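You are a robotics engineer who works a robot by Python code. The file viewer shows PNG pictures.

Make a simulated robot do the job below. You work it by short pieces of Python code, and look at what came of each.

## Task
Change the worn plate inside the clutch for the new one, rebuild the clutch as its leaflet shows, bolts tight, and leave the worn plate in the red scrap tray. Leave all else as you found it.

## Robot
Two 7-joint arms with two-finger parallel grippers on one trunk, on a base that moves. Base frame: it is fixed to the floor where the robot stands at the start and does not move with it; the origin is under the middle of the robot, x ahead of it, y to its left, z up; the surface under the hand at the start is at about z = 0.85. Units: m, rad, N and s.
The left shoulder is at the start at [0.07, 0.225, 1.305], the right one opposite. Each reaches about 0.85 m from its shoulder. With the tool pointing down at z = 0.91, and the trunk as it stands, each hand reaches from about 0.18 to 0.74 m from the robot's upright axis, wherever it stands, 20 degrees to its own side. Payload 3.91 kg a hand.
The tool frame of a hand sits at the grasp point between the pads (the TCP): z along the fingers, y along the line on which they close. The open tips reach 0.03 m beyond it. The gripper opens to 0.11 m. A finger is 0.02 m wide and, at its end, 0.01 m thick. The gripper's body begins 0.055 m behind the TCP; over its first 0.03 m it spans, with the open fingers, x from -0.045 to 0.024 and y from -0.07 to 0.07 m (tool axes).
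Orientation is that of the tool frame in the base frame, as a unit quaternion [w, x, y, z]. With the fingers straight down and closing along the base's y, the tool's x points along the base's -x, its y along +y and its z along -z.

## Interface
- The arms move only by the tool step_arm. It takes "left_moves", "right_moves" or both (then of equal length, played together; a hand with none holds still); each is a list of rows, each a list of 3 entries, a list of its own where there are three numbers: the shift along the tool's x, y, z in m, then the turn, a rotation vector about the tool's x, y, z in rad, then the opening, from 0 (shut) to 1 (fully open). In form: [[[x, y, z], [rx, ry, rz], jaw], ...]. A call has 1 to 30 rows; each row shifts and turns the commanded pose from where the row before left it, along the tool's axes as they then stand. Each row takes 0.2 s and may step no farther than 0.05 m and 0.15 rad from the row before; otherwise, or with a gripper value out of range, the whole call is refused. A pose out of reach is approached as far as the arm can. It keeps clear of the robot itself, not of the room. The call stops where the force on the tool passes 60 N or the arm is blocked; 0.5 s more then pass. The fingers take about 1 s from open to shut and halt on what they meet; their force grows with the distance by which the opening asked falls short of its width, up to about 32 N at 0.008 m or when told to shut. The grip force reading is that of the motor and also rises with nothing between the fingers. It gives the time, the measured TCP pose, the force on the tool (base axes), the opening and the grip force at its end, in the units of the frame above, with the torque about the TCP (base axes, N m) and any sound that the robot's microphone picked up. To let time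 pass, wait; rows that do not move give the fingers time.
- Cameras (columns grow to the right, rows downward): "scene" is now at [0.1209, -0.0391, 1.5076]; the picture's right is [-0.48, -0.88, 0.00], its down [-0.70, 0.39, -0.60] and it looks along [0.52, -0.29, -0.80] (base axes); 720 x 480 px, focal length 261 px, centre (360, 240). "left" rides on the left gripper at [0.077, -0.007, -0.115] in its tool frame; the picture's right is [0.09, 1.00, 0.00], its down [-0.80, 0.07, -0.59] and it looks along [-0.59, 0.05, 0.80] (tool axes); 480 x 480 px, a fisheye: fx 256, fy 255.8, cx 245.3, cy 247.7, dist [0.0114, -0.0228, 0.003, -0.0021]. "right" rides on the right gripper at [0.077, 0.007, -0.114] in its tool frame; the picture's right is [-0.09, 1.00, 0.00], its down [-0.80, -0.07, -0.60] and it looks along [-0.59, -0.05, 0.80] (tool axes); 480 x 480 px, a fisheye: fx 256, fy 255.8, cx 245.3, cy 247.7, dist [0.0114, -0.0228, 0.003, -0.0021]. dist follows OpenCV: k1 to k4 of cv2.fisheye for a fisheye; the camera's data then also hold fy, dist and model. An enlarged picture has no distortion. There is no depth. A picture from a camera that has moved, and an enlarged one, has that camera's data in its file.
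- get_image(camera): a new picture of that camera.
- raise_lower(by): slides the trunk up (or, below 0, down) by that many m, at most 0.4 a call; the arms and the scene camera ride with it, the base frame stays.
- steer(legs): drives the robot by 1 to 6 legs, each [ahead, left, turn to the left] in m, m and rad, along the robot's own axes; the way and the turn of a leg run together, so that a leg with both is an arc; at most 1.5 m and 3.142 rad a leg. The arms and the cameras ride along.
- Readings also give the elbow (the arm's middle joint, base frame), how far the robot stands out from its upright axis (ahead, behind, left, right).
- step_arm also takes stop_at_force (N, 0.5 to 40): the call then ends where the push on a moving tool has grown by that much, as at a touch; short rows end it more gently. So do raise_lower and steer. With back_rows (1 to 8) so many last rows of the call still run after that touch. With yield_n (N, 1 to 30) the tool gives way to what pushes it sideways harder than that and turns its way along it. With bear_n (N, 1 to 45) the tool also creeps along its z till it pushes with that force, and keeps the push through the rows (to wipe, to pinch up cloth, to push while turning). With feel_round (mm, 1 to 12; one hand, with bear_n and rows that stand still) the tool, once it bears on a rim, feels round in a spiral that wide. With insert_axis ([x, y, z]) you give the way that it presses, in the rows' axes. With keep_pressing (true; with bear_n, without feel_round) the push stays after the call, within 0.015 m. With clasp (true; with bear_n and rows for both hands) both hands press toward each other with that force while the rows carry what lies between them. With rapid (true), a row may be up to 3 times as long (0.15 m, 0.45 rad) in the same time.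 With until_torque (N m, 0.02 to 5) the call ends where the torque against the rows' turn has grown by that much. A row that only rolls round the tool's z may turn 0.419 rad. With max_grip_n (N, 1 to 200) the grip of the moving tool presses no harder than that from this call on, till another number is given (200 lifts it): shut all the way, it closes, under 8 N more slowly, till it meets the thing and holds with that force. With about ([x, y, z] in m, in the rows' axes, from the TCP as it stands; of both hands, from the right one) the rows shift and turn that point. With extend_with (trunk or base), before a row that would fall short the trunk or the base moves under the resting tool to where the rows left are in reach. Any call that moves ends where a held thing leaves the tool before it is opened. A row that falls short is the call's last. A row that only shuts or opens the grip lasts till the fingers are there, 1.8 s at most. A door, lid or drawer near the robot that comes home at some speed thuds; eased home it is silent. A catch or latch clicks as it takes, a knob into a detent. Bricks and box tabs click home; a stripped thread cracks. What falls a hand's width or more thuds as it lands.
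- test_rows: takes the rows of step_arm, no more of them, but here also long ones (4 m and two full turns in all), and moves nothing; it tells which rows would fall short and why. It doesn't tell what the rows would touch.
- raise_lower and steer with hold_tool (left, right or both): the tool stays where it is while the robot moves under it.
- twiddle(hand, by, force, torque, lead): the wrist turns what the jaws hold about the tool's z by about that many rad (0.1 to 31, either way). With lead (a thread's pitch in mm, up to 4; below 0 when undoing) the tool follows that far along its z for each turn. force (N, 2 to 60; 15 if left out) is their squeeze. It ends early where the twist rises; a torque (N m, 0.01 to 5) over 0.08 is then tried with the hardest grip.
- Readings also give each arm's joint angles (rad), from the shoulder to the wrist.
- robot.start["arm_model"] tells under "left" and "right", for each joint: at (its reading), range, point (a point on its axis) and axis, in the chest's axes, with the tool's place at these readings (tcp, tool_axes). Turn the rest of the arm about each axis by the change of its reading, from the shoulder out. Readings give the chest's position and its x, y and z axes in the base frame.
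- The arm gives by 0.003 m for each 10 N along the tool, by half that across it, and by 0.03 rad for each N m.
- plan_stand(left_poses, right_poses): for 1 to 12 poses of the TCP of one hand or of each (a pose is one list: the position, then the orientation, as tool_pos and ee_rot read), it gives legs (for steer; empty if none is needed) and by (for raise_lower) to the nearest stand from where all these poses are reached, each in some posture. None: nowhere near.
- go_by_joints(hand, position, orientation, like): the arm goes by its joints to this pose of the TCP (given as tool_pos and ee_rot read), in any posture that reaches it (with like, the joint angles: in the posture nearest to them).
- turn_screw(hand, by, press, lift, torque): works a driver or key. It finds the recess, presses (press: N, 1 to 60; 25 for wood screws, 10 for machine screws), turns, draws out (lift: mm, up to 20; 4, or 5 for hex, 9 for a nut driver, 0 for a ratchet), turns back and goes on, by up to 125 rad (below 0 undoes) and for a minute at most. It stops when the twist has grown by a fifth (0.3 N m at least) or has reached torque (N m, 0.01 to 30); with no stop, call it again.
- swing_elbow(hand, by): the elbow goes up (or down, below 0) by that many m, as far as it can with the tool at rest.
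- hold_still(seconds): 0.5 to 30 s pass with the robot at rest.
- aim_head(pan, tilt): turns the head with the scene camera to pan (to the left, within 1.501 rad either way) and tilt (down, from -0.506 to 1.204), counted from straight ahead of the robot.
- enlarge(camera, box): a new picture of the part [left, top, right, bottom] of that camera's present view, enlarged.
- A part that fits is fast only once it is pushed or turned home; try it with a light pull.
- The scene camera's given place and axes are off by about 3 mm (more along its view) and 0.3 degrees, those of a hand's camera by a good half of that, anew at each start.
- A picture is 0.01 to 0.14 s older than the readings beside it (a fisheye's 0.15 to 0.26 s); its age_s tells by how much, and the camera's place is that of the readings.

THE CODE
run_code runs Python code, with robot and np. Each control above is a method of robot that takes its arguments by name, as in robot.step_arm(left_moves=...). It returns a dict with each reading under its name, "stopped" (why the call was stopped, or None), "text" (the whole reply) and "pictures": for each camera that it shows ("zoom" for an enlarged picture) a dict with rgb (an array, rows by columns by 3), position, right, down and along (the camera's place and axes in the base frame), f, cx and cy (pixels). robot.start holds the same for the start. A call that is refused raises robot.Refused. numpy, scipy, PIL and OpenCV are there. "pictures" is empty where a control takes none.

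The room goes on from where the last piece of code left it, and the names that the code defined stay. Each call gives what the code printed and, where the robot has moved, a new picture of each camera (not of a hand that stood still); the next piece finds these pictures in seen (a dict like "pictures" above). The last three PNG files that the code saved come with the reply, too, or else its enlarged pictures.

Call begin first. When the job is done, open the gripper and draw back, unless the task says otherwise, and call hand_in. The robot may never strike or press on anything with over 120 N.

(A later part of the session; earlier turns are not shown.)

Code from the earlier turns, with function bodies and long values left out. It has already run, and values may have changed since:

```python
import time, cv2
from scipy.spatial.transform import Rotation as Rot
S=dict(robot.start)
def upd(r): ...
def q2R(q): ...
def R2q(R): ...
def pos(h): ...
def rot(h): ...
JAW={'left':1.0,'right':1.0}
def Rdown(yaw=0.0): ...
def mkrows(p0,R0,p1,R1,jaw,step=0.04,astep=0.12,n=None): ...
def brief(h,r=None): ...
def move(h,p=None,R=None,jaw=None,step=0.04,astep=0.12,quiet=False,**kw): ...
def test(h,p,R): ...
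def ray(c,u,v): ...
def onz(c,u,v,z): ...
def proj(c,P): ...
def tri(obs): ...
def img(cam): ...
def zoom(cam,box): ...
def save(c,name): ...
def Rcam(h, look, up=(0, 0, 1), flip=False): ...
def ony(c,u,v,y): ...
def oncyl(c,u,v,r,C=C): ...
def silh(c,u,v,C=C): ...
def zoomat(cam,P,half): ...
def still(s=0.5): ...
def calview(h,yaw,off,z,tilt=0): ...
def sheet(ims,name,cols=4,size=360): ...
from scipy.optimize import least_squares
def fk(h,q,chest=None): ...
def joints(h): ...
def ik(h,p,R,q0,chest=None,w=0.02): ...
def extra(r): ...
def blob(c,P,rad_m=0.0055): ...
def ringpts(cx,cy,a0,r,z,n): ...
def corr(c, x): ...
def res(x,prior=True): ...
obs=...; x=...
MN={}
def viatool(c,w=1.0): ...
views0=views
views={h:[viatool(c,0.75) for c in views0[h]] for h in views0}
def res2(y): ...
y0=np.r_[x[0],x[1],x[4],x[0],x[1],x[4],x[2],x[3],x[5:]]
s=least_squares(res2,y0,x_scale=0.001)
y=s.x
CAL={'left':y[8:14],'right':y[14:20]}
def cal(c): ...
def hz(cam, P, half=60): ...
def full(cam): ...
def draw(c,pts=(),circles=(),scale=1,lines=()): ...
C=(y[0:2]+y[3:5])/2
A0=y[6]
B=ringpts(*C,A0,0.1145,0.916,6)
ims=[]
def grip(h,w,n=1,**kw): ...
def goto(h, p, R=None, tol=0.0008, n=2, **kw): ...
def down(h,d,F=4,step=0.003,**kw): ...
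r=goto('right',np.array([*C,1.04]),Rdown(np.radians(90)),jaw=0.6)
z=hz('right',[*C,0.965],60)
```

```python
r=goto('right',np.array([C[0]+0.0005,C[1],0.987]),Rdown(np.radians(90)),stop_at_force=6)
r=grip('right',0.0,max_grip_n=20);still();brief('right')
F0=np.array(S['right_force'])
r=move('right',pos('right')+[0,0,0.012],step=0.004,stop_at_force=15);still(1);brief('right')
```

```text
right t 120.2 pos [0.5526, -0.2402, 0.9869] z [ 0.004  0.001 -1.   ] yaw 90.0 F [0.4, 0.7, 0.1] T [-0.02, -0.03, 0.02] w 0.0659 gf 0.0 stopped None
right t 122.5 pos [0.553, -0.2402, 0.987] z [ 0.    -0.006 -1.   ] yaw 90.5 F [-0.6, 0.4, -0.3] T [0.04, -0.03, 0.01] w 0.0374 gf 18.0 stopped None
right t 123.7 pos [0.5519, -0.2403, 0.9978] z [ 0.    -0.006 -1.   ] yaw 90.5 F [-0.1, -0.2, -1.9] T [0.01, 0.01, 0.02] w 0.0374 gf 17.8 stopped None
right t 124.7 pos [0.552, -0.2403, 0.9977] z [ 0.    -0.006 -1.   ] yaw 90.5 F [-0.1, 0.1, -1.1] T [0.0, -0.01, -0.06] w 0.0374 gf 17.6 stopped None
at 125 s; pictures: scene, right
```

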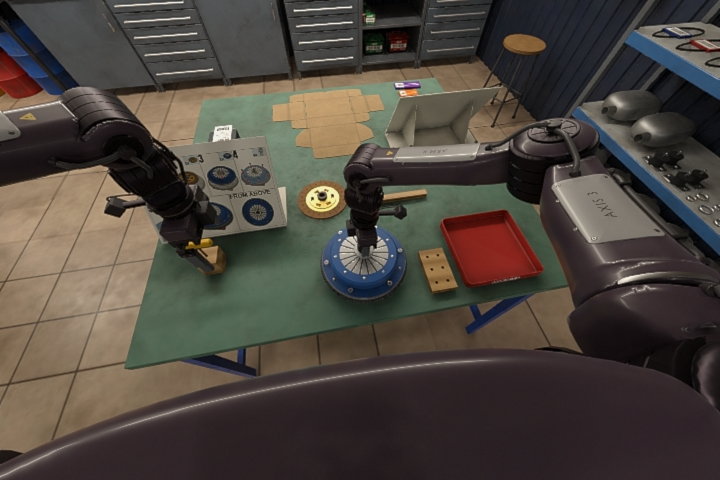

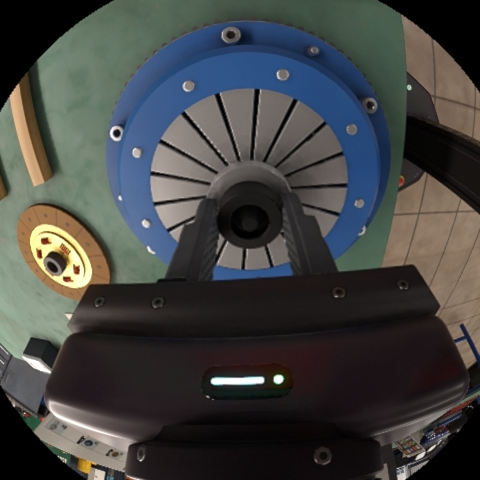

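```python
r=move('right',pos('right')+[0,0,0.05],step=0.005,stop_at_force=15)
r=move('right',pos('right')+[0,0,0.03])
zb=hz('right',pos('right')+[0,0,-0.025],50);zb_ref=zb
r=move('right',[0.66,-0.47,1.08],Rdown(np.radians(90)))
r=upd(robot.raise_lower(by=-0.06));brief('right');brief('left')
r=goto('right',np.array([0.66,-0.47,0.915]),Rdown(np.radians(90)))
r=down('right',0.03,3,0.002)
```

```text
right t 127.5 pos [0.5523, -0.2397, 1.0479] z [ 0.    -0.006 -1.   ] yaw 90.5 F [-0.5, -0.2, -2.6] T [0.0, 0.01, 0.04] w 0.0374 gf 17.8 stopped None
right t 128.2 pos [0.5518, -0.241, 1.0778] z [ 0.    -0.006 -1.   ] yaw 90.5 F [0.0, 0.0, -2.1] T [0.0, -0.01, 0.0] w 0.0374 gf 18.3 stopped None
right t 130.2 pos [0.6574, -0.4705, 1.0789] z [ 0.006  0.003 -1.   ] yaw 89.7 F [-0.5, 0.5, -2.1] T [-0.04, 0.02, 0.01] w 0.0374 gf 17.7 stopped None
right t 131.5 pos [0.6579, -0.4704, 1.0189] z [ 0.004  0.001 -1.   ] yaw 89.7 F [0.4, 0.6, -2.7] T [0.04, 0.01, 0.03] w 0.0374 gf 18.0 stopped None
left t 131.5 pos [0.5202, 0.1021, 1.0908] z [ 0.008 -0.    -1.   ] yaw -90.1 F [0.0, 0.2, 0.8] T [0.02, 0.03, 0.01] w 0.1103 gf 0.0 stopped None
right t 133.3 pos [0.6603, -0.4694, 0.9152] z [-0.006  0.003 -1.   ] yaw 90.1 F [-0.1, -0.8, -1.7] T [0.02, 0.0, -0.01] w 0.0374 gf 18.3 stopped None
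   >> stopped in row 13 (right hand): the force on the tool changed by as much as was asked; the commanded pose now lies on the row's line, as far along as the tool got
right t 136.4 pos [0.6607, -0.4684, 0.8947] z [-0.006  0.003 -1.   ] yaw 90.1 F [-0.1, 0.0, -2.1] T [-0.01, -0.01, -0.01] w 0.0374 gf 17.8 stopped stopped in row 13 (right hand): the force on the tool changed by as much as was asked; the commanded pose now lies on the row's line, as far along as the tool got
at 136 s; pictures: scene, right, left, 172_zoom.png
```

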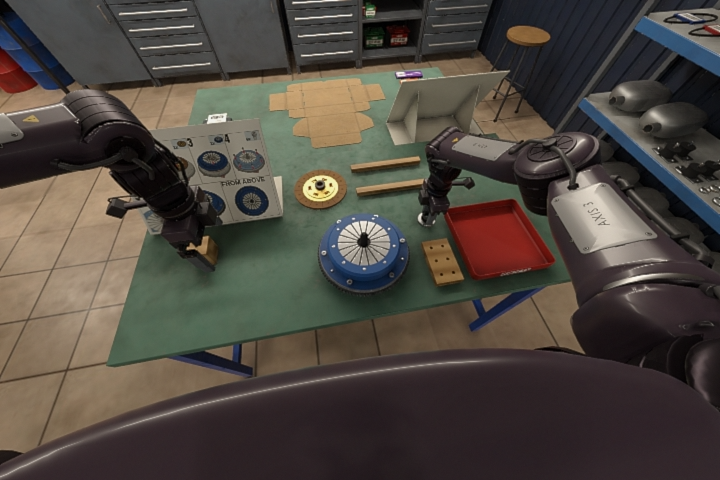

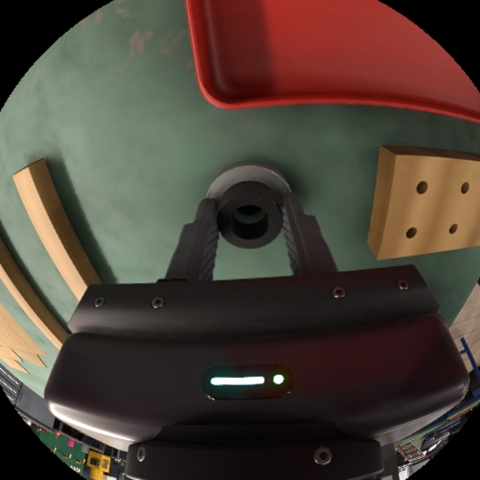

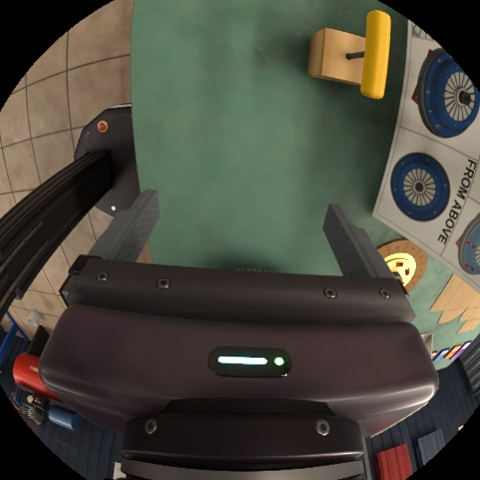

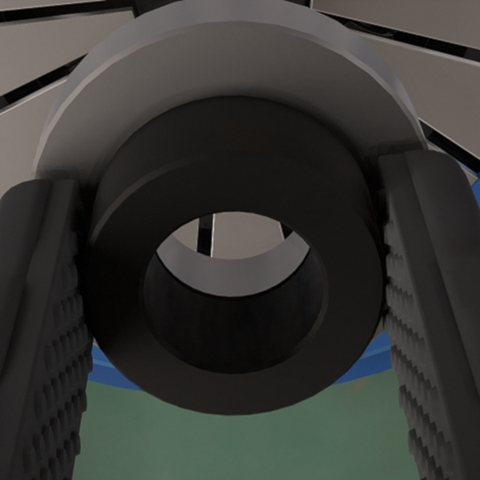

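```python
BEAR=pos('right').copy()
r=grip('right',0.06)
r=move('right',pos('right')+[0,0,0.09])
vb=[]
for p,yaw in [([0.50,-0.47,0.99],90),([0.50,-0.44,0.99],10),([0.48,-0.47,0.99],170)]:
    r=move('right',p,Rdown(np.radians(yaw)));still();vb.append(hz('right',[0.495,-0.468,0.875],80))
r=move('right',[0.50,-0.47,1.05],Rdown(np.radians(90)))
vk=[]
for p,yaw in [([0.626,0.20,1.09],-90),([0.625,0.23,1.09],-10)]:
    r=move('left',p,Rdown(np.radians(yaw)));still();vk.append(hz('left',[0.627,0.229,0.96],85))
sheet(vb+vk,'s.png',3,480)
```

```text
right t 138.5 pos [0.6601, -0.4689, 0.9857] z [-0.006  0.003 -1.   ] yaw 90.1 F [0.7, 1.1, 0.2] T [0.01, -0.01, 0.02] w 0.0602 gf 0.0 stopped None
right t 140.1 pos [0.4978, -0.4691, 0.9893] z [ 0.  0. -1.] yaw 90.0 F [-0.2, -0.3, 0.2] T [0.02, 0.01, -0.01] w 0.0602 gf 0.1 stopped None
right t 143.6 pos [0.4997, -0.4416, 0.9882] z [-0.002  0.002 -1.   ] yaw 10.1 F [0.8, -0.5, 0.5] T [0.04, 0.04, 0.02] w 0.0602 gf 0.1 stopped None
right t 149.4 pos [0.4813, -0.4699, 0.9892] z [-0.    -0.002 -1.   ] yaw 170.0 F [-0.6, -0.2, -0.9] T [0.02, -0.04, -0.01] w 0.0602 gf 0.2 stopped None
right t 153.4 pos [0.4998, -0.469, 1.0504] z [ 0.006  0.003 -1.   ] yaw 90.0 F [-0.3, -0.1, -0.4] T [0.0, 0.01, 0.0] w 0.0602 gf 0.2 stopped None
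left t 154.7 pos [0.6264, 0.1987, 1.0895] z [ 0.  0. -1.] yaw -90.2 F [0.2, -0.2, 0.8] T [0.02, 0.0, 0.0] w 0.1103 gf 0.1 stopped None
left t 158.5 pos [0.6255, 0.2293, 1.0908] z [-0.008 -0.001 -1.   ] yaw -10.0 F [-0.2, -0.7, -0.3] T [-0.01, 0.01, 0.03] w 0.1103 gf 0.2 stopped None
at 159 s; pictures: scene, right, left, s.png
```

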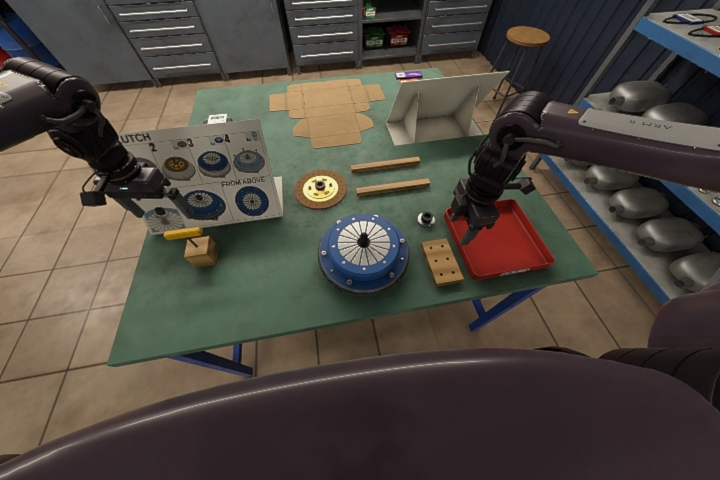

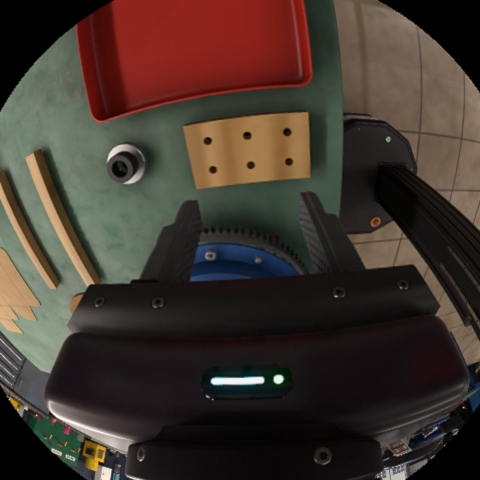

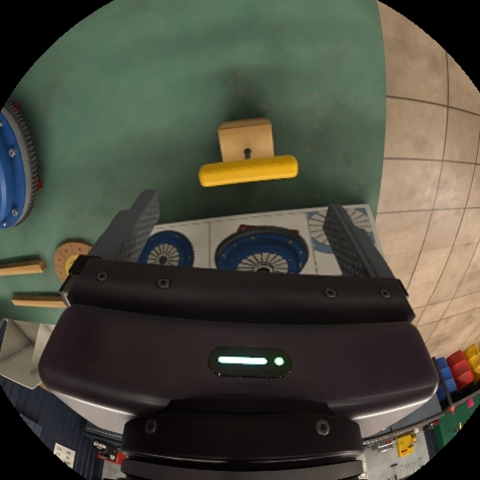

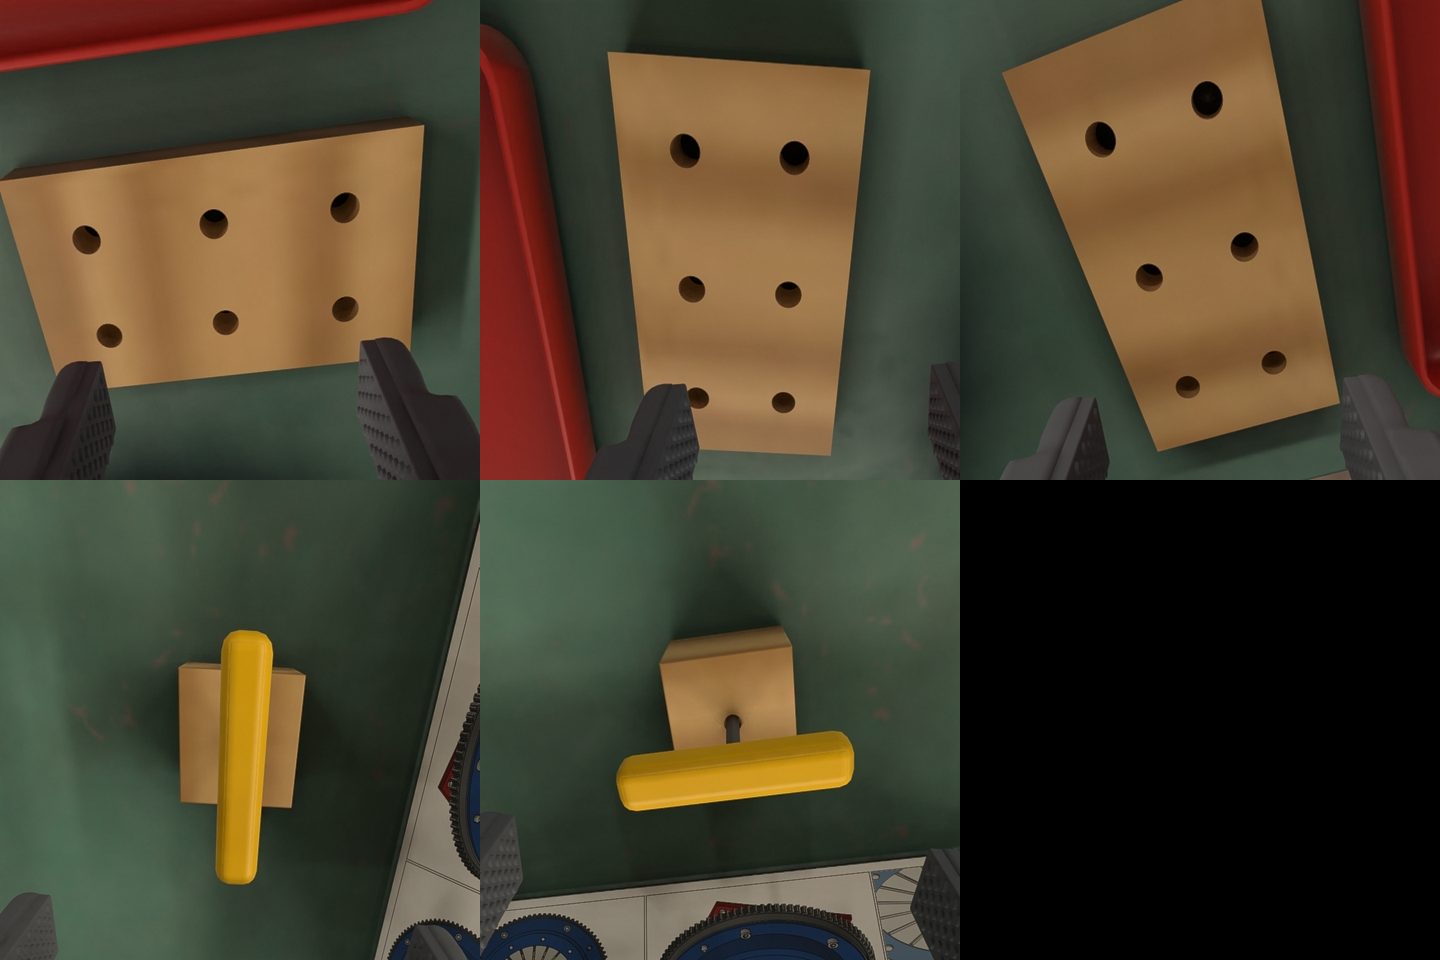

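```python
hs=[[(86,240),None,(247,100)],[(213,224),(212,289),(284,247)],[(344,208),(205,151),(313,362)],[(109,335),(303,402),(140,139)],[(225,322),(308,295),(189,277)],[(344,309),(314,158),(227,387)]]
HB=[]
for hh in hs:
    p,res_=tri([(c,uv[0]+.5,uv[1]+.5) for c,uv in zip(vb,hh) if uv]);HB.append(p);print(p.round(4),res_)
HB=np.array(HB)
print('hole dia',np.linalg.norm(onz(vb[1],299.5,158,HB[:,2].mean())-onz(vb[1],329.5,158,HB[:,2].mean())))
from scipy.spatial import ConvexHull
def ymask(c):
    hsv=cv2.cvtColor(c['rgb'],cv2.COLOR_RGB2HSV);m=((hsv[...,1]>185)&(hsv[...,0]>17)&(hsv[...,0]<32)&(hsv[...,2]>70)).astype(np.uint8)
    cn=max(cv2.findContours(m,cv2.RETR_EXTERNAL,cv2.CHAIN_APPROX_NONE)[0],key=cv2.contourArea);return cn[:,0,:]+0.5
dirs=np.stack([np.cos(np.arange(48)*np.pi/24),np.sin(np.arange(48)*np.pi/24)],1)
sph=np.array([[np.cos(a)*np.cos(b),np.sin(a)*np.cos(b),np.sin(b)] for a in np.arange(24)*np.pi/12 for b in np.linspace(-1.57,1.57,13)])
def hpts(k):
    cx,cy,cz,a,L,W,Hh,rr=k
    cs=np.array([[i*(L/2-rr),j*(W/2-rr),l*(Hh/2-rr)] for i in(-1,1) for j in(-1,1) for l in(-1,1)])
    pts=(cs[:,None]+rr*sph[None]).reshape(-1,3);return pts@Rot.from_euler('z',a).as_matrix().T+[cx,cy,cz]
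cons=[ymask(c) for c in vk]
def rk(k): return np.concatenate([(proj(c,hpts(k))@dirs.T).max(0)-((cn@dirs.T).max(0)+0.5) for c,cn in zip(vk,cons)])
s=least_squares(rk,[0.627,0.229,0.98,np.pi/2,0.09,0.018,0.018,0.004],x_scale=0.001);K=s.x;print(K.round(4),np.degrees(K[3]),s.fun.std())
print('key block',[tri([(vk[0],*a),(vk[1],*b)]) for a,b in [((179,188),(311,165)),((181,321),(180,183))]])
print(onz(vk[1],253,243,0.915))
```

```text
[ 0.5467 -0.484   0.8738] [0.0001 0.0001]
[ 0.5011 -0.485   0.8699] [0.001  0.0008 0.0003]
[ 0.4554 -0.4864  0.8698] [0.001  0.0009 0.0003]
[ 0.5456 -0.4471  0.8696] [0.0009 0.0007 0.0003]
[ 0.5    -0.4486  0.8699] [0.0009 0.0007 0.0004]
[ 0.4543 -0.45    0.8701] [0.0011 0.001  0.0002]
hole dia 0.010047359793374106
[0.6277 0.2335 0.976  1.605  0.0907 0.0173 0.0244 0.0052] 91.95745790631821 0.6773340848993485
key block [(array([0.59569832, 0.26278597, 0.90493375]), array([0.0003, 0.0003])), (array([0.59791857, 0.20170966, 0.90441636]), array([0.0001, 0.0001]))]
[0.62498239 0.23382663 0.915     ]
at 159 s; pictures: none, as the robot has not moved
```

```python
RK=Rdown(K[3]-np.pi)
r=goto('left',np.array([K[0],K[1],1.05]),RK,jaw=0.45)
r=goto('left',np.array([K[0],K[1],0.976]),RK,stop_at_force=6)
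z=hz('left',K[:3],70);save(draw(z,[K[:3]+[0,0,0.012]],[],1.5,[[K[:3]+np.array([np.cos(K[3]),np.sin(K[3]),0])*t+[0,0,0.012] for t in(-0.045,0.045)]]),'s.png')
```

```text
left t 163.1 pos [0.6262, 0.2334, 1.0497] z [ 0.004  0.001 -1.   ] yaw -87.9 F [-0.2, 0.5, 0.3] T [0.01, 0.01, -0.01] w 0.0494 gf 0.0 stopped None
left t 167.7 pos [0.6277, 0.233, 0.9756] z [-0.004 -0.001 -1.   ] yaw -87.9 F [0.6, 0.7, -0.3] T [-0.02, -0.01, -0.02] w 0.0494 gf 0.0 stopped None
at 168 s; pictures: scene, left, s.png
```

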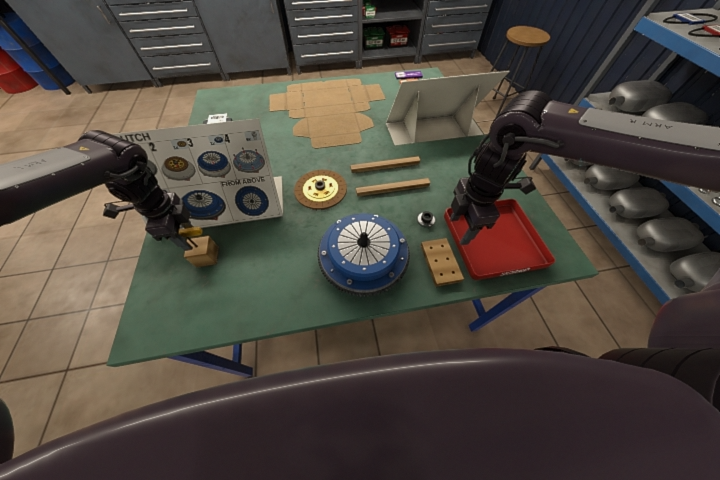

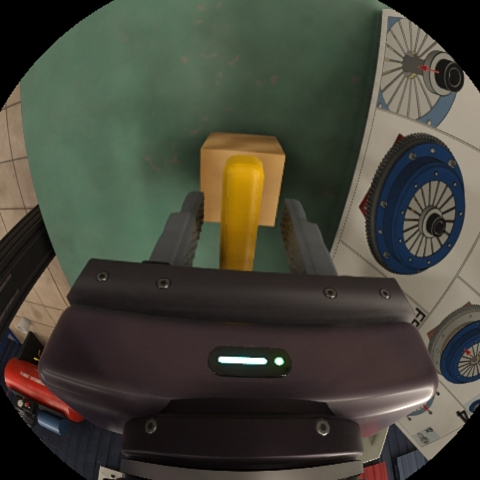

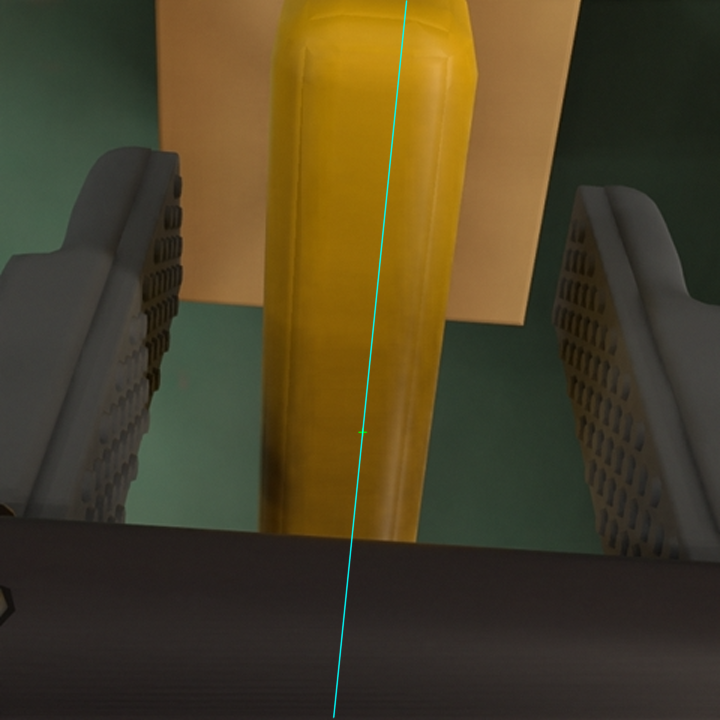

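```python
def shift(h,d,jaw=None,step=0.04,**kw):
    return move(h,pos(h)+np.array(d,float),None,jaw,step,**kw)
r=shift('left',[-0.0015,0.0003,0])
r=grip('left',0.0,max_grip_n=200);still();brief('left')
KEYHOME=(pos('left').copy(),rot('left').copy())
r=shift('left',[0,0,0.07],step=0.005,stop_at_force=8)
if not r['stopped']: r=shift('left',[0,0,0.04])
still();brief('left')
z=hz('scene',pos('left')+[0,0,-0.08],45)
```

```text
left t 168.2 pos [0.6264, 0.2337, 0.9757] z [-0.004 -0.001 -1.   ] yaw -87.9 F [0.1, 0.5, -0.4] T [0.0, 0.0, -0.02] w 0.0494 gf 0.0 stopped None
left t 169.9 pos [0.6261, 0.2339, 0.9757] z [ 0.003 -0.003 -1.   ] yaw -87.7 F [-1.0, 0.2, 0.5] T [0.05, -0.02, -0.02] w 0.0171 gf 31.7 stopped None
left t 173.3 pos [0.6264, 0.2331, 1.0477] z [ 0.003  0.    -1.   ] yaw -87.7 F [0.4, -0.4, -0.6] T [0.03, -0.01, -0.02] w 0.0171 gf 32.3 stopped None
left t 174.2 pos [0.6256, 0.2335, 1.0862] z [ 0.  0. -1.] yaw -87.7 F [-0.2, 0.0, -0.3] T [-0.01, 0.0, -0.01] w 0.0171 gf 31.5 stopped None
left t 174.7 pos [0.6255, 0.2335, 1.0858] z [ 0.001  0.001 -1.   ] yaw -87.7 F [0.5, -0.1, -0.5] T [0.0, 0.0, -0.03] w 0.0171 gf 32.2 stopped None
at 175 s; pictures: scene, left, 218_zoom.png
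```

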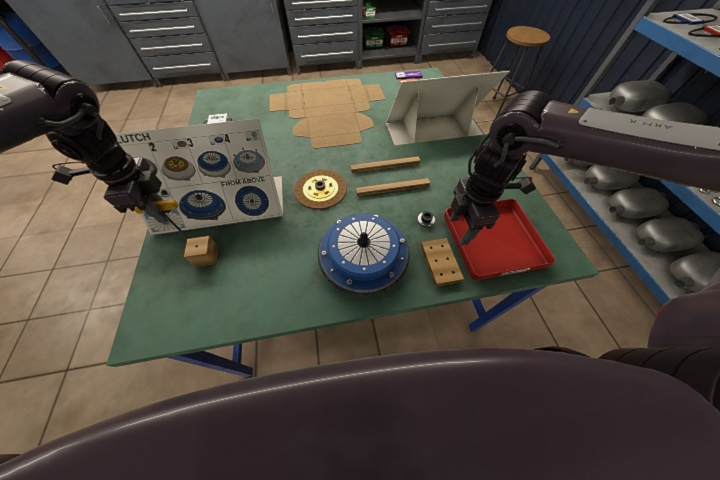

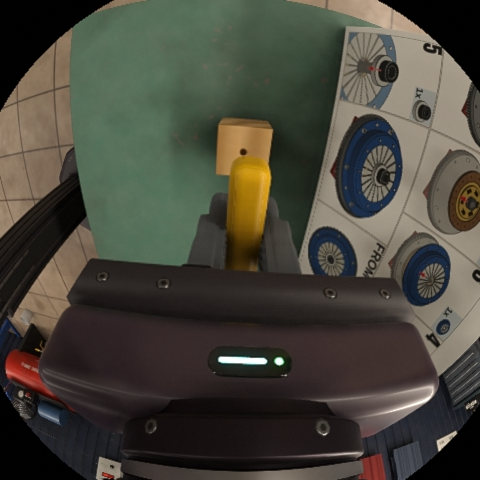

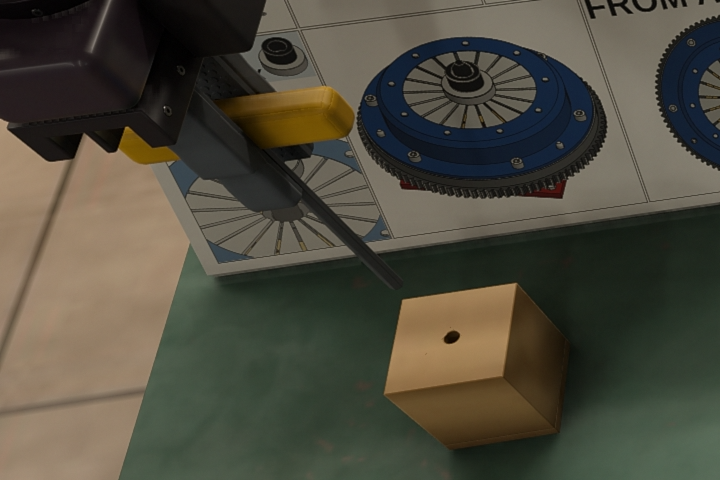

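```python
zk=hz('left',[0.627,0.233,0.905],40)
def darkblob(c,P,rad_m,thr=0.6):
    uv=proj(c,P);d=(P-c['position'])@c['along'];rp=rad_m*c['f']/d;g=c['rgb'].astype(float).mean(2)
    yy,xx=np.mgrid[:g.shape[0],:g.shape[1]]
    for it in range(4):
        rr=np.hypot(xx-uv[0],yy-uv[1]);b=np.median(g[(rr>rp)&(rr<rp+4)]);w=(g<thr*b)&(rr<rp)
        uv=np.array([xx[w].mean(),yy[w].mean()])
    return uv+0.5,2*np.sqrt(w.sum()/np.pi)*d/c['f']
uv,dia=darkblob(zk,np.array([0.627,0.233,0.905]),0.008,0.7);KHOLE=onz(zk,*uv,0.905);print(KHOLE,dia)
r=move('left',[0.52,-0.08,1.13],Rdown(np.radians(-90)))
Rr=Rot.from_euler('x',np.radians(50)).as_matrix()@Rdown(np.radians(90));print(Rr[:,2])
test('right',[0.52,-0.27,1.06],Rr)
r=move('right',[0.52,-0.36,1.10],Rr)
r=move('right',[0.52,-0.27,1.06],Rr);still()
vt=[]
for yaw in(-90,-180,-270,-180,-90,-5):
    r=move('left',[0.52,-0.08,1.13],Rdown(np.radians(yaw)));still()
    c=hz('right',[0.52,-0.08,1.04],45);c['lp']=pos('left');c['lR']=rot('left');vt.append(c)
sheet([draw(c,[c['lp']+c['lR']@[0,0,t] for t in(0.04,0.08,0.12)]) for c in vt],'s.png',3,480)
```

```text
[0.62623554 0.23140304 0.905     ] 0.00874999829035528
left t 176.9 pos [0.5195, -0.0813, 1.1311] z [ 0.001  0.004 -1.   ] yaw -90.0 F [-1.0, -0.2, -0.5] T [-0.03, -0.02, 0.0] w 0.0171 gf 32.2 stopped None
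[ 0.          0.76604444 -0.64278761]
every row is in reach
right t 179.1 pos [0.5213, -0.3594, 1.0997] z [-0.001  0.764 -0.645] yaw 90.1 F [0.1, 0.2, -0.3] T [-0.01, -0.02, 0.0] w 0.0602 gf 0.0 stopped None
right t 180.2 pos [0.5201, -0.2704, 1.0611] z [-0.002  0.763 -0.646] yaw 90.1 F [0.2, -0.9, -0.7] T [0.01, 0.02, -0.01] w 0.0602 gf 0.0 stopped None
left t 181.9 pos [0.5197, -0.0777, 1.1291] z [ 0.001  0.001 -1.   ] yaw -90.0 F [0.1, 0.6, -0.3] T [0.01, 0.0, 0.01] w 0.0171 gf 32.3 stopped None
left t 185.7 pos [0.5203, -0.0809, 1.1295] z [ 0.    -0.006 -1.   ] yaw -180.0 F [-0.4, -0.6, -2.0] T [-0.02, -0.01, -0.03] w 0.0171 gf 31.7 stopped None
left t 189.4 pos [0.5205, -0.0793, 1.1299] z [-0.003  0.006 -1.   ] yaw 89.8 F [-0.2, -1.0, -0.8] T [0.02, 0.0, -0.02] w 0.0171 gf 31.9 stopped None
left t 193.0 pos [0.5189, -0.0808, 1.131] z [ 0.    -0.006 -1.   ] yaw -179.9 F [-0.2, 0.0, -0.1] T [0.02, 0.02, -0.01] w 0.0171 gf 31.6 stopped None
left t 196.6 pos [0.5194, -0.0786, 1.1286] z [-0.004  0.007 -1.   ] yaw -90.0 F [0.4, 0.5, -0.5] T [0.01, 0.01, 0.02] w 0.0171 gf 32.3 stopped None
left t 200.1 pos [0.5199, -0.0797, 1.1303] z [ 0.002 -0.006 -1.   ] yaw -4.9 F [-1.7, -0.2, -0.7] T [-0.01, -0.03, 0.0] w 0.0171 gf 32.2 stopped None
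at 201 s; pictures: scene, right, left, s.png
```

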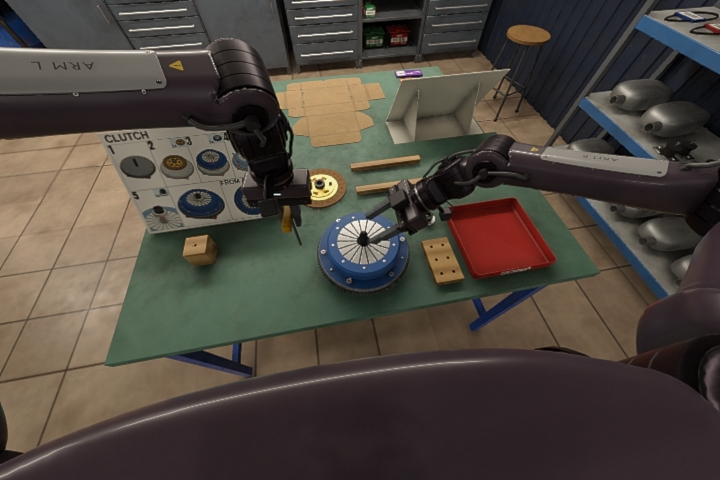

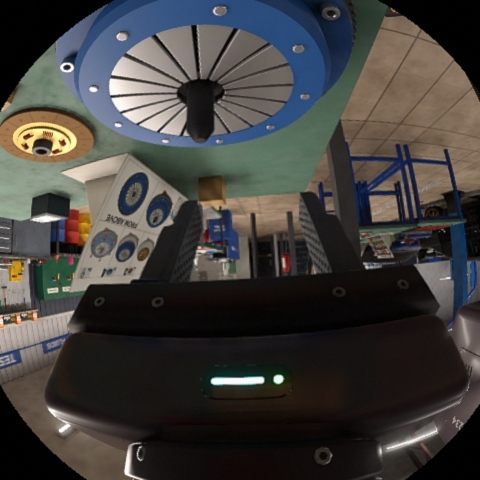

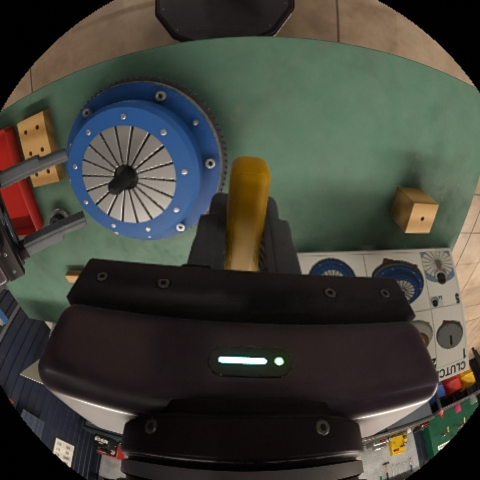

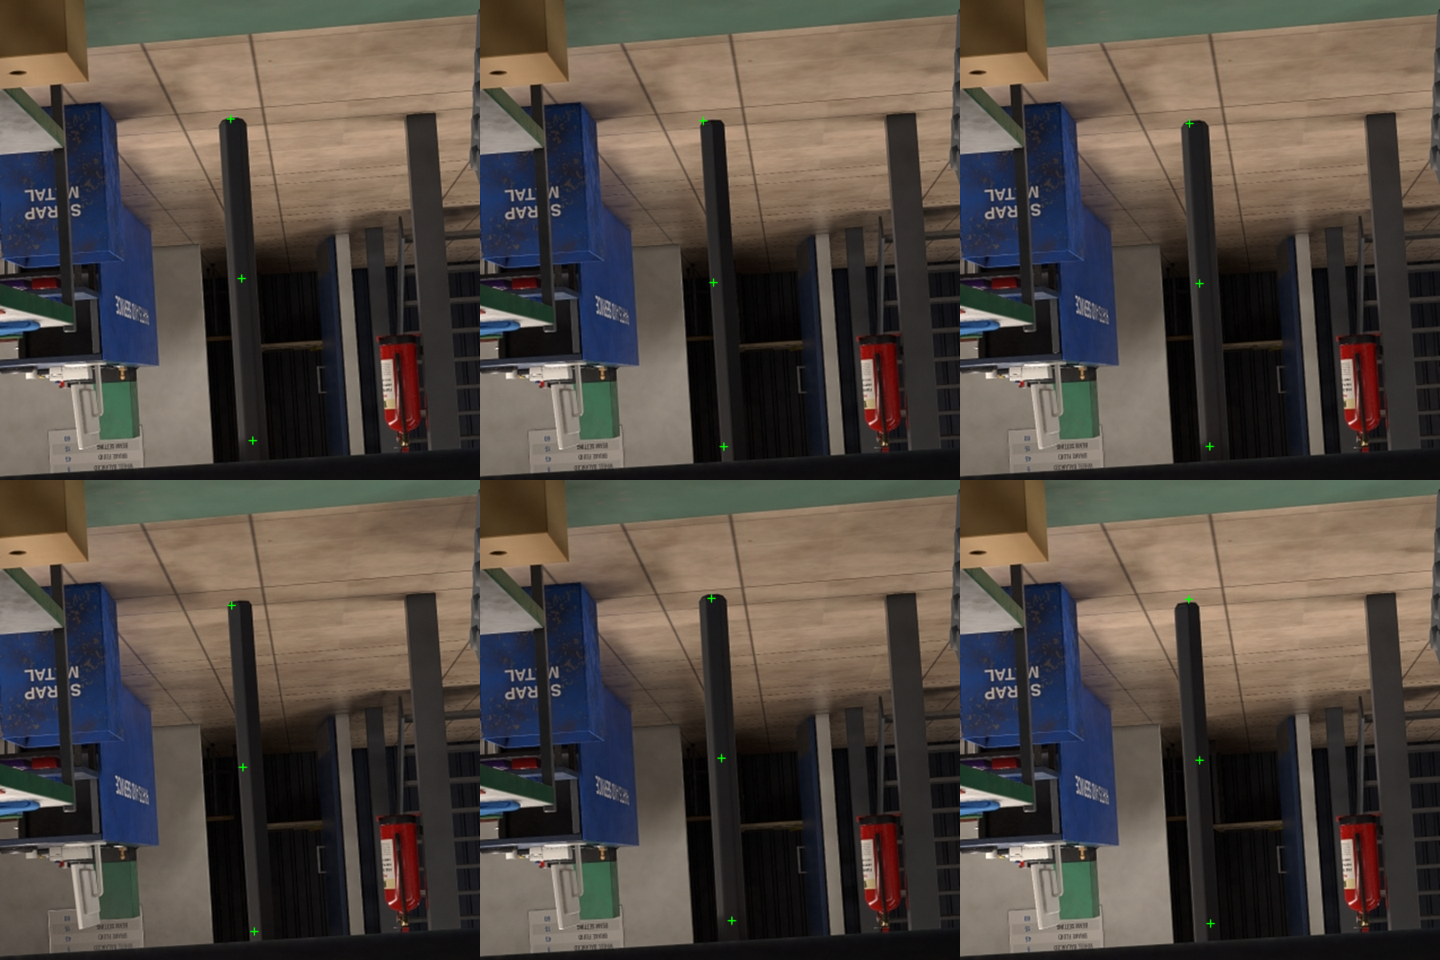

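```python
TIP=np.array([-0.00125,0.0004,0.120])
r=move('right',[0.52,-0.36,1.12],Rr)
r=move('right',[0.50,-0.52,1.10],Rdown(np.radians(90)))
CL=np.array([y[0],y[1]]);CR=np.array([y[3],y[4]])
BL=ringpts(*CL,A0,0.115,0.916,6);BR=ringpts(*CR,A0,0.115,0.918,6);print(BL.round(4))
def tip(): return pos('left')+rot('left')@TIP
def yawof(h):
    R=rot(h);a=np.degrees(np.arctan2(-R[0,1],R[1,1]))
    # unwrap with joint 7
    g=(joints(h)[6]-2.5)*57.3 if h=='left' else (2.8-joints(h)[6])*57.3
    return a+360*np.round((g-a)/360)
def turnto(h,yaw,p=None):
    y0_=yawof(h);n=int(np.ceil(abs(yaw-y0_)/150));p0=pos(h)
    if p is None:p=p0
    for i in range(1,max(n,1)+1):
        f=i/max(n,1);move(h,p0+(np.array(p)-p0)*f,Rdown(np.radians(y0_+(yaw-y0_)*f)),astep=0.14,quiet=True)
def keyover(k,zt=0.922,yaw=-170,safe=1.0,d=(0,0)):
    if tip()[2]<safe-0.002: shift('left',[0,0,safe-tip()[2]],quiet=True)
    R=Rdown(np.radians(yaw));xy=BL[k][:2]+np.array(d)
    turnto('left',yaw,np.array([*xy,max(safe,0.95)])-R@TIP)
    move('left',np.array([*xy,zt+0.012])-R@TIP,R,quiet=True)
    for i in range(4):
        e=np.array([*xy,zt])-tip()
        if i and np.linalg.norm(e[:2])<0.0005 and abs(e[2])<0.001: break
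        move('left',pos('left')+e,None,quiet=True,stop_at_force=5)
    brief('left');print('tip',tip().round(4),'aim',xy.round(4))
keyover(0)
z=hz('scene',BL[0]+[0,0,0.005],40)
```

```text
right t 201.7 pos [0.5208, -0.3598, 1.1205] z [ 0.001  0.767 -0.641] yaw 89.8 F [1.1, 0.6, -0.9] T [0.01, 0.02, -0.03] w 0.0602 gf 0.1 stopped None
right t 204.2 pos [0.4992, -0.5194, 1.0991] z [ 0.003 -0.003 -1.   ] yaw 90.0 F [0.1, -0.6, 0.3] T [-0.02, -0.03, 0.02] w 0.0602 gf 0.1 stopped None
[[ 0.5488 -0.1248  0.916 ]
 [ 0.4512 -0.1856  0.916 ]
 [ 0.455  -0.3005  0.916 ]
 [ 0.5564 -0.3547  0.916 ]
 [ 0.6541 -0.2939  0.916 ]
 [ 0.6503 -0.179   0.916 ]]
left t 214.5 pos [0.5507, -0.125, 1.0416] z [-0.002  0.004 -1.   ] yaw -170.1 F [-0.1, 0.8, -1.4] T [0.0, -0.01, 0.02] w 0.0171 gf 32.1 stopped None
tip [ 0.5493 -0.1252  0.9216] aim [ 0.5488 -0.1248]
at 215 s; pictures: scene, right, left, 262_zoom.png
```

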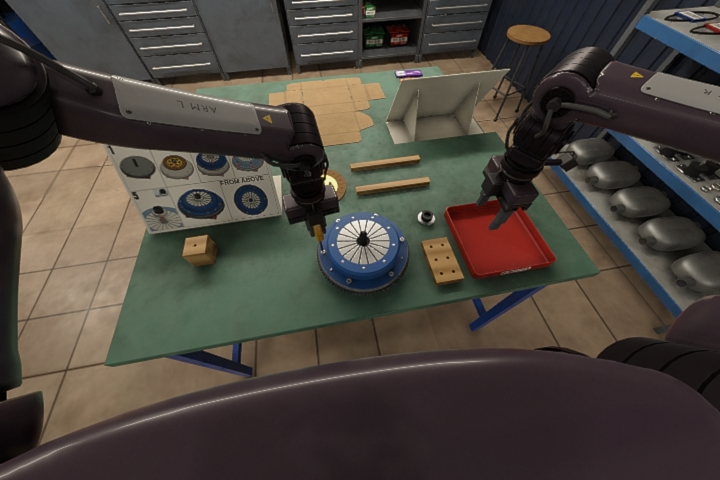

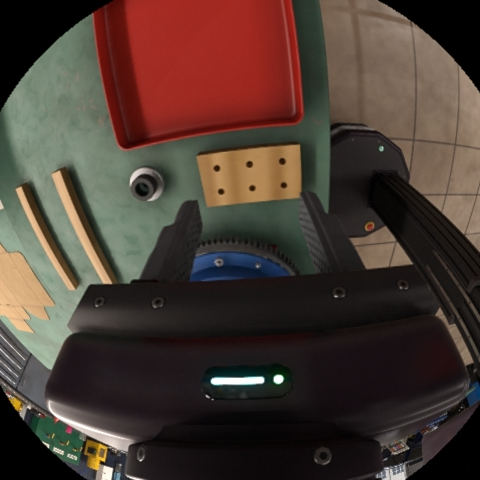

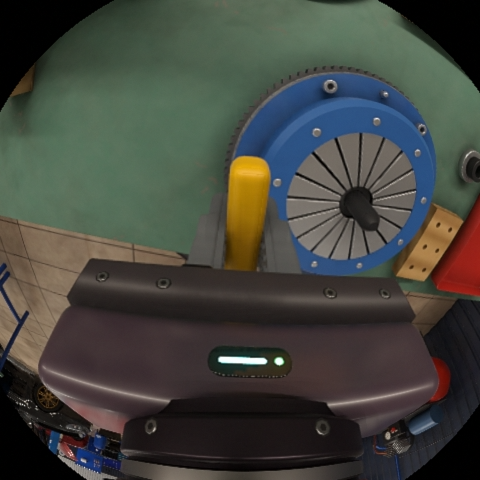

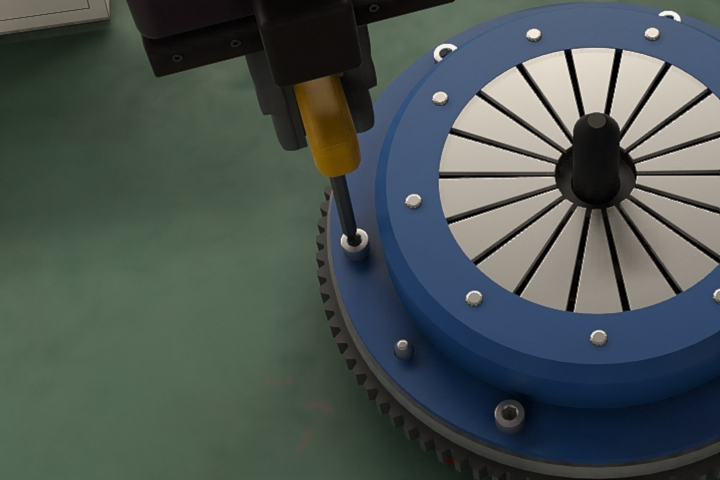

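```python
r=upd(robot.turn_screw(hand='left',by=-6.3,press=10,lift=5));print(r['text']);print(tip())
z=hz('scene',BL[0]+[0,0,0.005],40)
```

```text
time: 272.9
left_tool_pos: [0.5473, -0.1266, 1.0341]
left_ee_rot: [-0.003, 0.502, 0.865, 0.007]
left_force: [1.1, 0.0, 0.0]
left_ft_torque: [-0.12, -0.03, 0.01]
left_gripper_width: 0.0171
left_finger_force: 32.5
left_joint angles: [1.494, 0.264, -1.642, 1.419, -1.477, -0.07, 1.669]
left_elbow: [0.4154, 0.1295, 1.3333]
right_tool_pos: [0.4999, -0.5193, 1.0994]
right_ee_rot: [0.001, -0.707, 0.707, -0.002]
right_force: [-0.5, 0.7, 0.0]
right_ft_torque: [0.01, 0.0, -0.02]
right_gripper_width: 0.0602
right_finger_force: 0.0
right_joint angles: [2.011, 1.185, -2.08, 1.843, -1.428, 0.122, 0.63]
right_elbow: [0.2433, -0.6554, 1.4014]
trunk travel left (down, up): [-0.851, 0.089]
robot x, y, heading: [0.0518, -0.1625, 0.003]
stands out: [0.557, 0.265, 0.348, 0.573]
chest position: [0.0569, -0.1613, 1.3554]
chest axes: [[1.0, 0.0035, -0.0045], [-0.0035, 1.0, 0.0017], [0.0045, -0.0017, 1.0]]
head pan, tilt: [-0.152, 1.002]
turned: -6.266
[ 0.54848795 -0.12567268  0.91410229]
at 273 s; pictures: scene, left, 266_zoom.png
```

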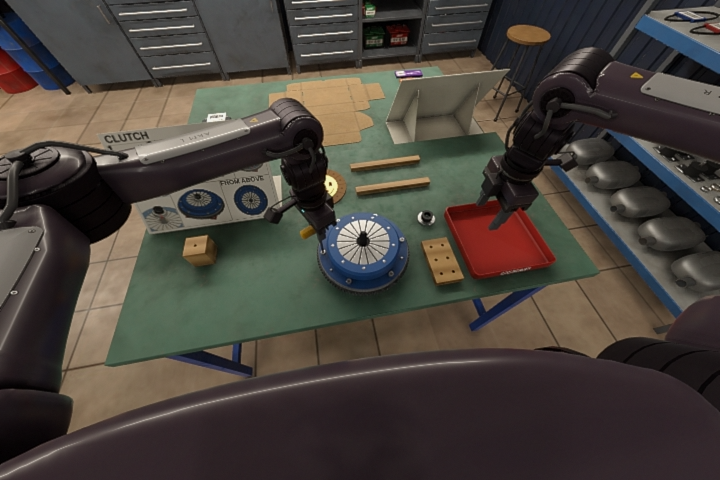

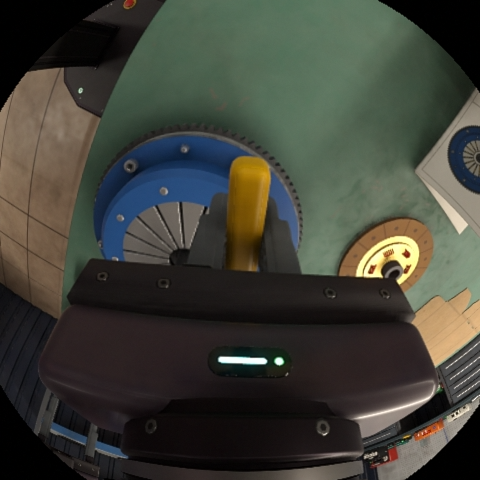

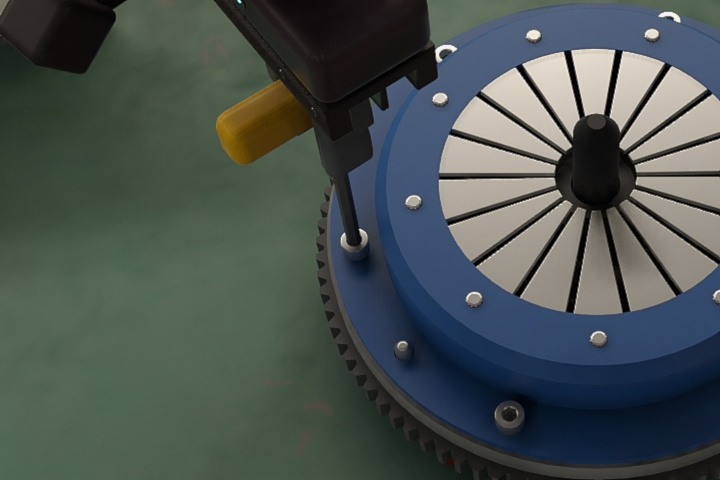

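```python
t0=time.time()
def keyout(up=0.012):
    r=shift('left',[0,0,up],step=0.003,stop_at_force=10)
    return r
keyout();shift('left',[0,0,0.02])
r=upd(robot.raise_lower(by=0.06));brief('left')
keyover(3);print(joints('left'))
z=hz('scene',BL[3]+[0,0,0.005],40)
print(time.time()-t0)
```

```text
left t 274.5 pos [0.5471, -0.1264, 1.046] z [-0.001  0.014 -1.   ] yaw -60.3 F [-0.3, 0.5, -0.5] T [-0.01, 0.0, 0.01] w 0.0171 gf 32.5 stopped None
left t 275.2 pos [0.5468, -0.1273, 1.0678] z [ 0.     0.016 -1.   ] yaw -60.3 F [-0.7, -0.5, -0.4] T [0.01, 0.02, 0.0] w 0.0171 gf 32.3 stopped None
left t 276.5 pos [0.5478, -0.1272, 1.1255] z [ 0.     0.016 -1.   ] yaw -60.3 F [-0.2, 0.5, -0.8] T [0.05, 0.02, 0.03] w 0.0171 gf 32.0 stopped None
   >> left hand out of reach, approached as far as the arm can: row 11 (row 11: the arm would meet the robot's body; short by 0.016 m and 0.14 rad)
   >> left hand out of reach, approached as far as the arm can: row 1 (row 1: the arm would meet the robot's body; short by 0.018 m and 0.105 rad)
   >> left hand out of reach, approached as far as the arm can: row 1 (row 1: the arm would meet the robot's body; short by 0.035 m and 0.0 rad)
   >> left hand out of reach, approached as far as the arm can: row 1 (row 1: the arm would meet the robot's body; short by 0.033 m and 0.0 rad)
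   >> left hand out of reach, approached as far as the arm can: row 1 (row 1: the arm would meet the robot's body; short by 0.034 m and 0.0 rad)
   >> left hand out of reach, approached as far as the arm can: row 1 (row 1: the arm would meet the robot's body; short by 0.034 m and 0.0 rad)
left t 282.2 pos [0.5549, -0.2907, 1.1218] z [ 0.002  0.007 -1.   ] yaw -139.2 F [-0.3, 0.5, -1.7] T [0.0, 0.02, 0.0] w 0.0171 gf 31.8 stopped None
tip [ 0.5544 -0.291   1.0018] aim [ 0.5564 -0.3547]
[ 1.81  -0.358 -2.14   0.995 -1.119  0.527  0.55 ]
18.722126960754395
at 282 s; pictures: scene, right, left, 278_zoom.png
```

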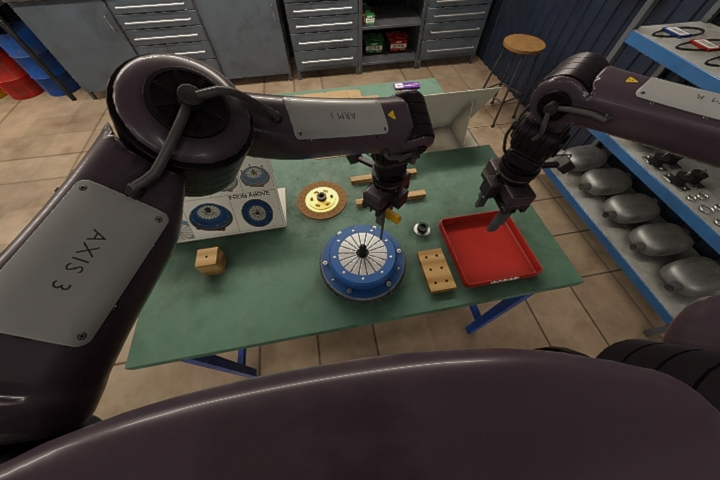

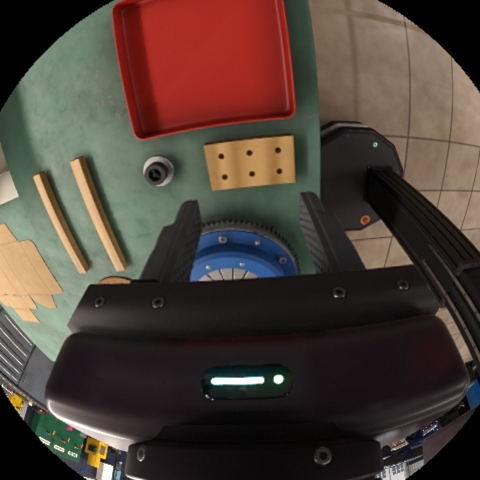

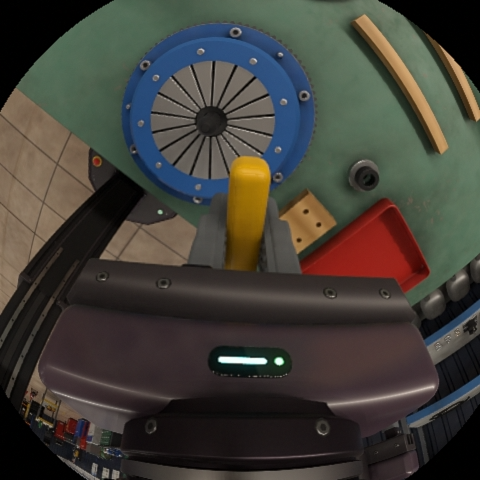

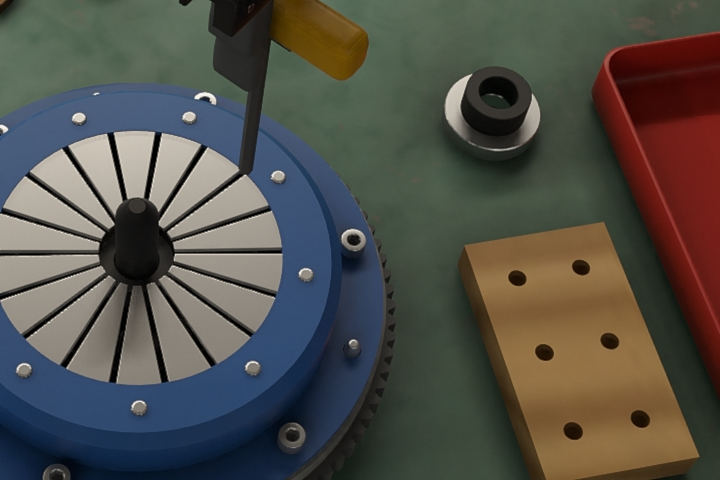

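```python
class Short(Exception): pass
_move=move
def move(h,p=None,R=None,jaw=None,step=0.04,astep=0.12,quiet=False,**kw):
    r=_move(h,p,R,jaw,step,astep,quiet,**kw)
    if 'out of reach' in r['text'] or (r['stopped'] and not kw): brief(h);raise Short(r['stopped'] or 'out of reach')
    return r
r=move('left',[0.55,-0.10,1.15],Rdown(np.radians(-140)))
r=upd(robot.steer(legs=[[0.0,-0.16,0.0]]));print(S['robot x, y, heading'],r['stopped'])
def locate(h,guess,n=9):
    c=hz(h,[*guess[:2],0.94],110)
    g=np.array(guess,float)
    for rep in range(2):
        pts=ringpts(g[0],g[1],g[2],y[7],g[3],9);ob=[(k,blob(c,pts[k])) for k in range(9)];ob=[o for o in ob if o[1] is not None]
        s=least_squares(lambda g:np.concatenate([proj(c,ringpts(g[0],g[1],g[2],y[7],g[3],9)[k])-uv for k,uv in ob]),g,x_scale=0.001);g=s.x
    print(h,'n',len(ob),'centre',g[:2].round(4),'ang %.2f'%np.degrees(g[2]),'z %.4f'%g[3],'rms %.2f'%s.fun.std());return g,c
for yaw in(-90,-180,-10):
    turnto('left',yaw,np.array([*CL,1.14])+Rdown(np.radians(yaw))@[-0.06,0,0]);still()
    g,c=locate('left',[*CL,A0,0.941])
save(draw(c,[],[(b,0.0065) for b in BL],1.5),'s.png')
```

```text
left t 283.8 pos [0.5473, -0.1007, 1.1492] z [-0.003 -0.003 -1.   ] yaw -139.8 F [-0.5, 0.3, -0.9] T [-0.01, 0.01, 0.03] w 0.0171 gf 32.0 stopped None
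[0.0504, -0.3198, 0.003] None
left n 8 centre [ 0.5537 -0.2387] ang 91.91 z 0.9407 rms 0.09
left n 8 centre [ 0.5531 -0.2392] ang 91.92 z 0.9398 rms 0.07
left n 8 centre [ 0.5532 -0.239 ] ang 91.84 z 0.9400 rms 0.09
at 298 s; pictures: scene, right, left, s.png
```

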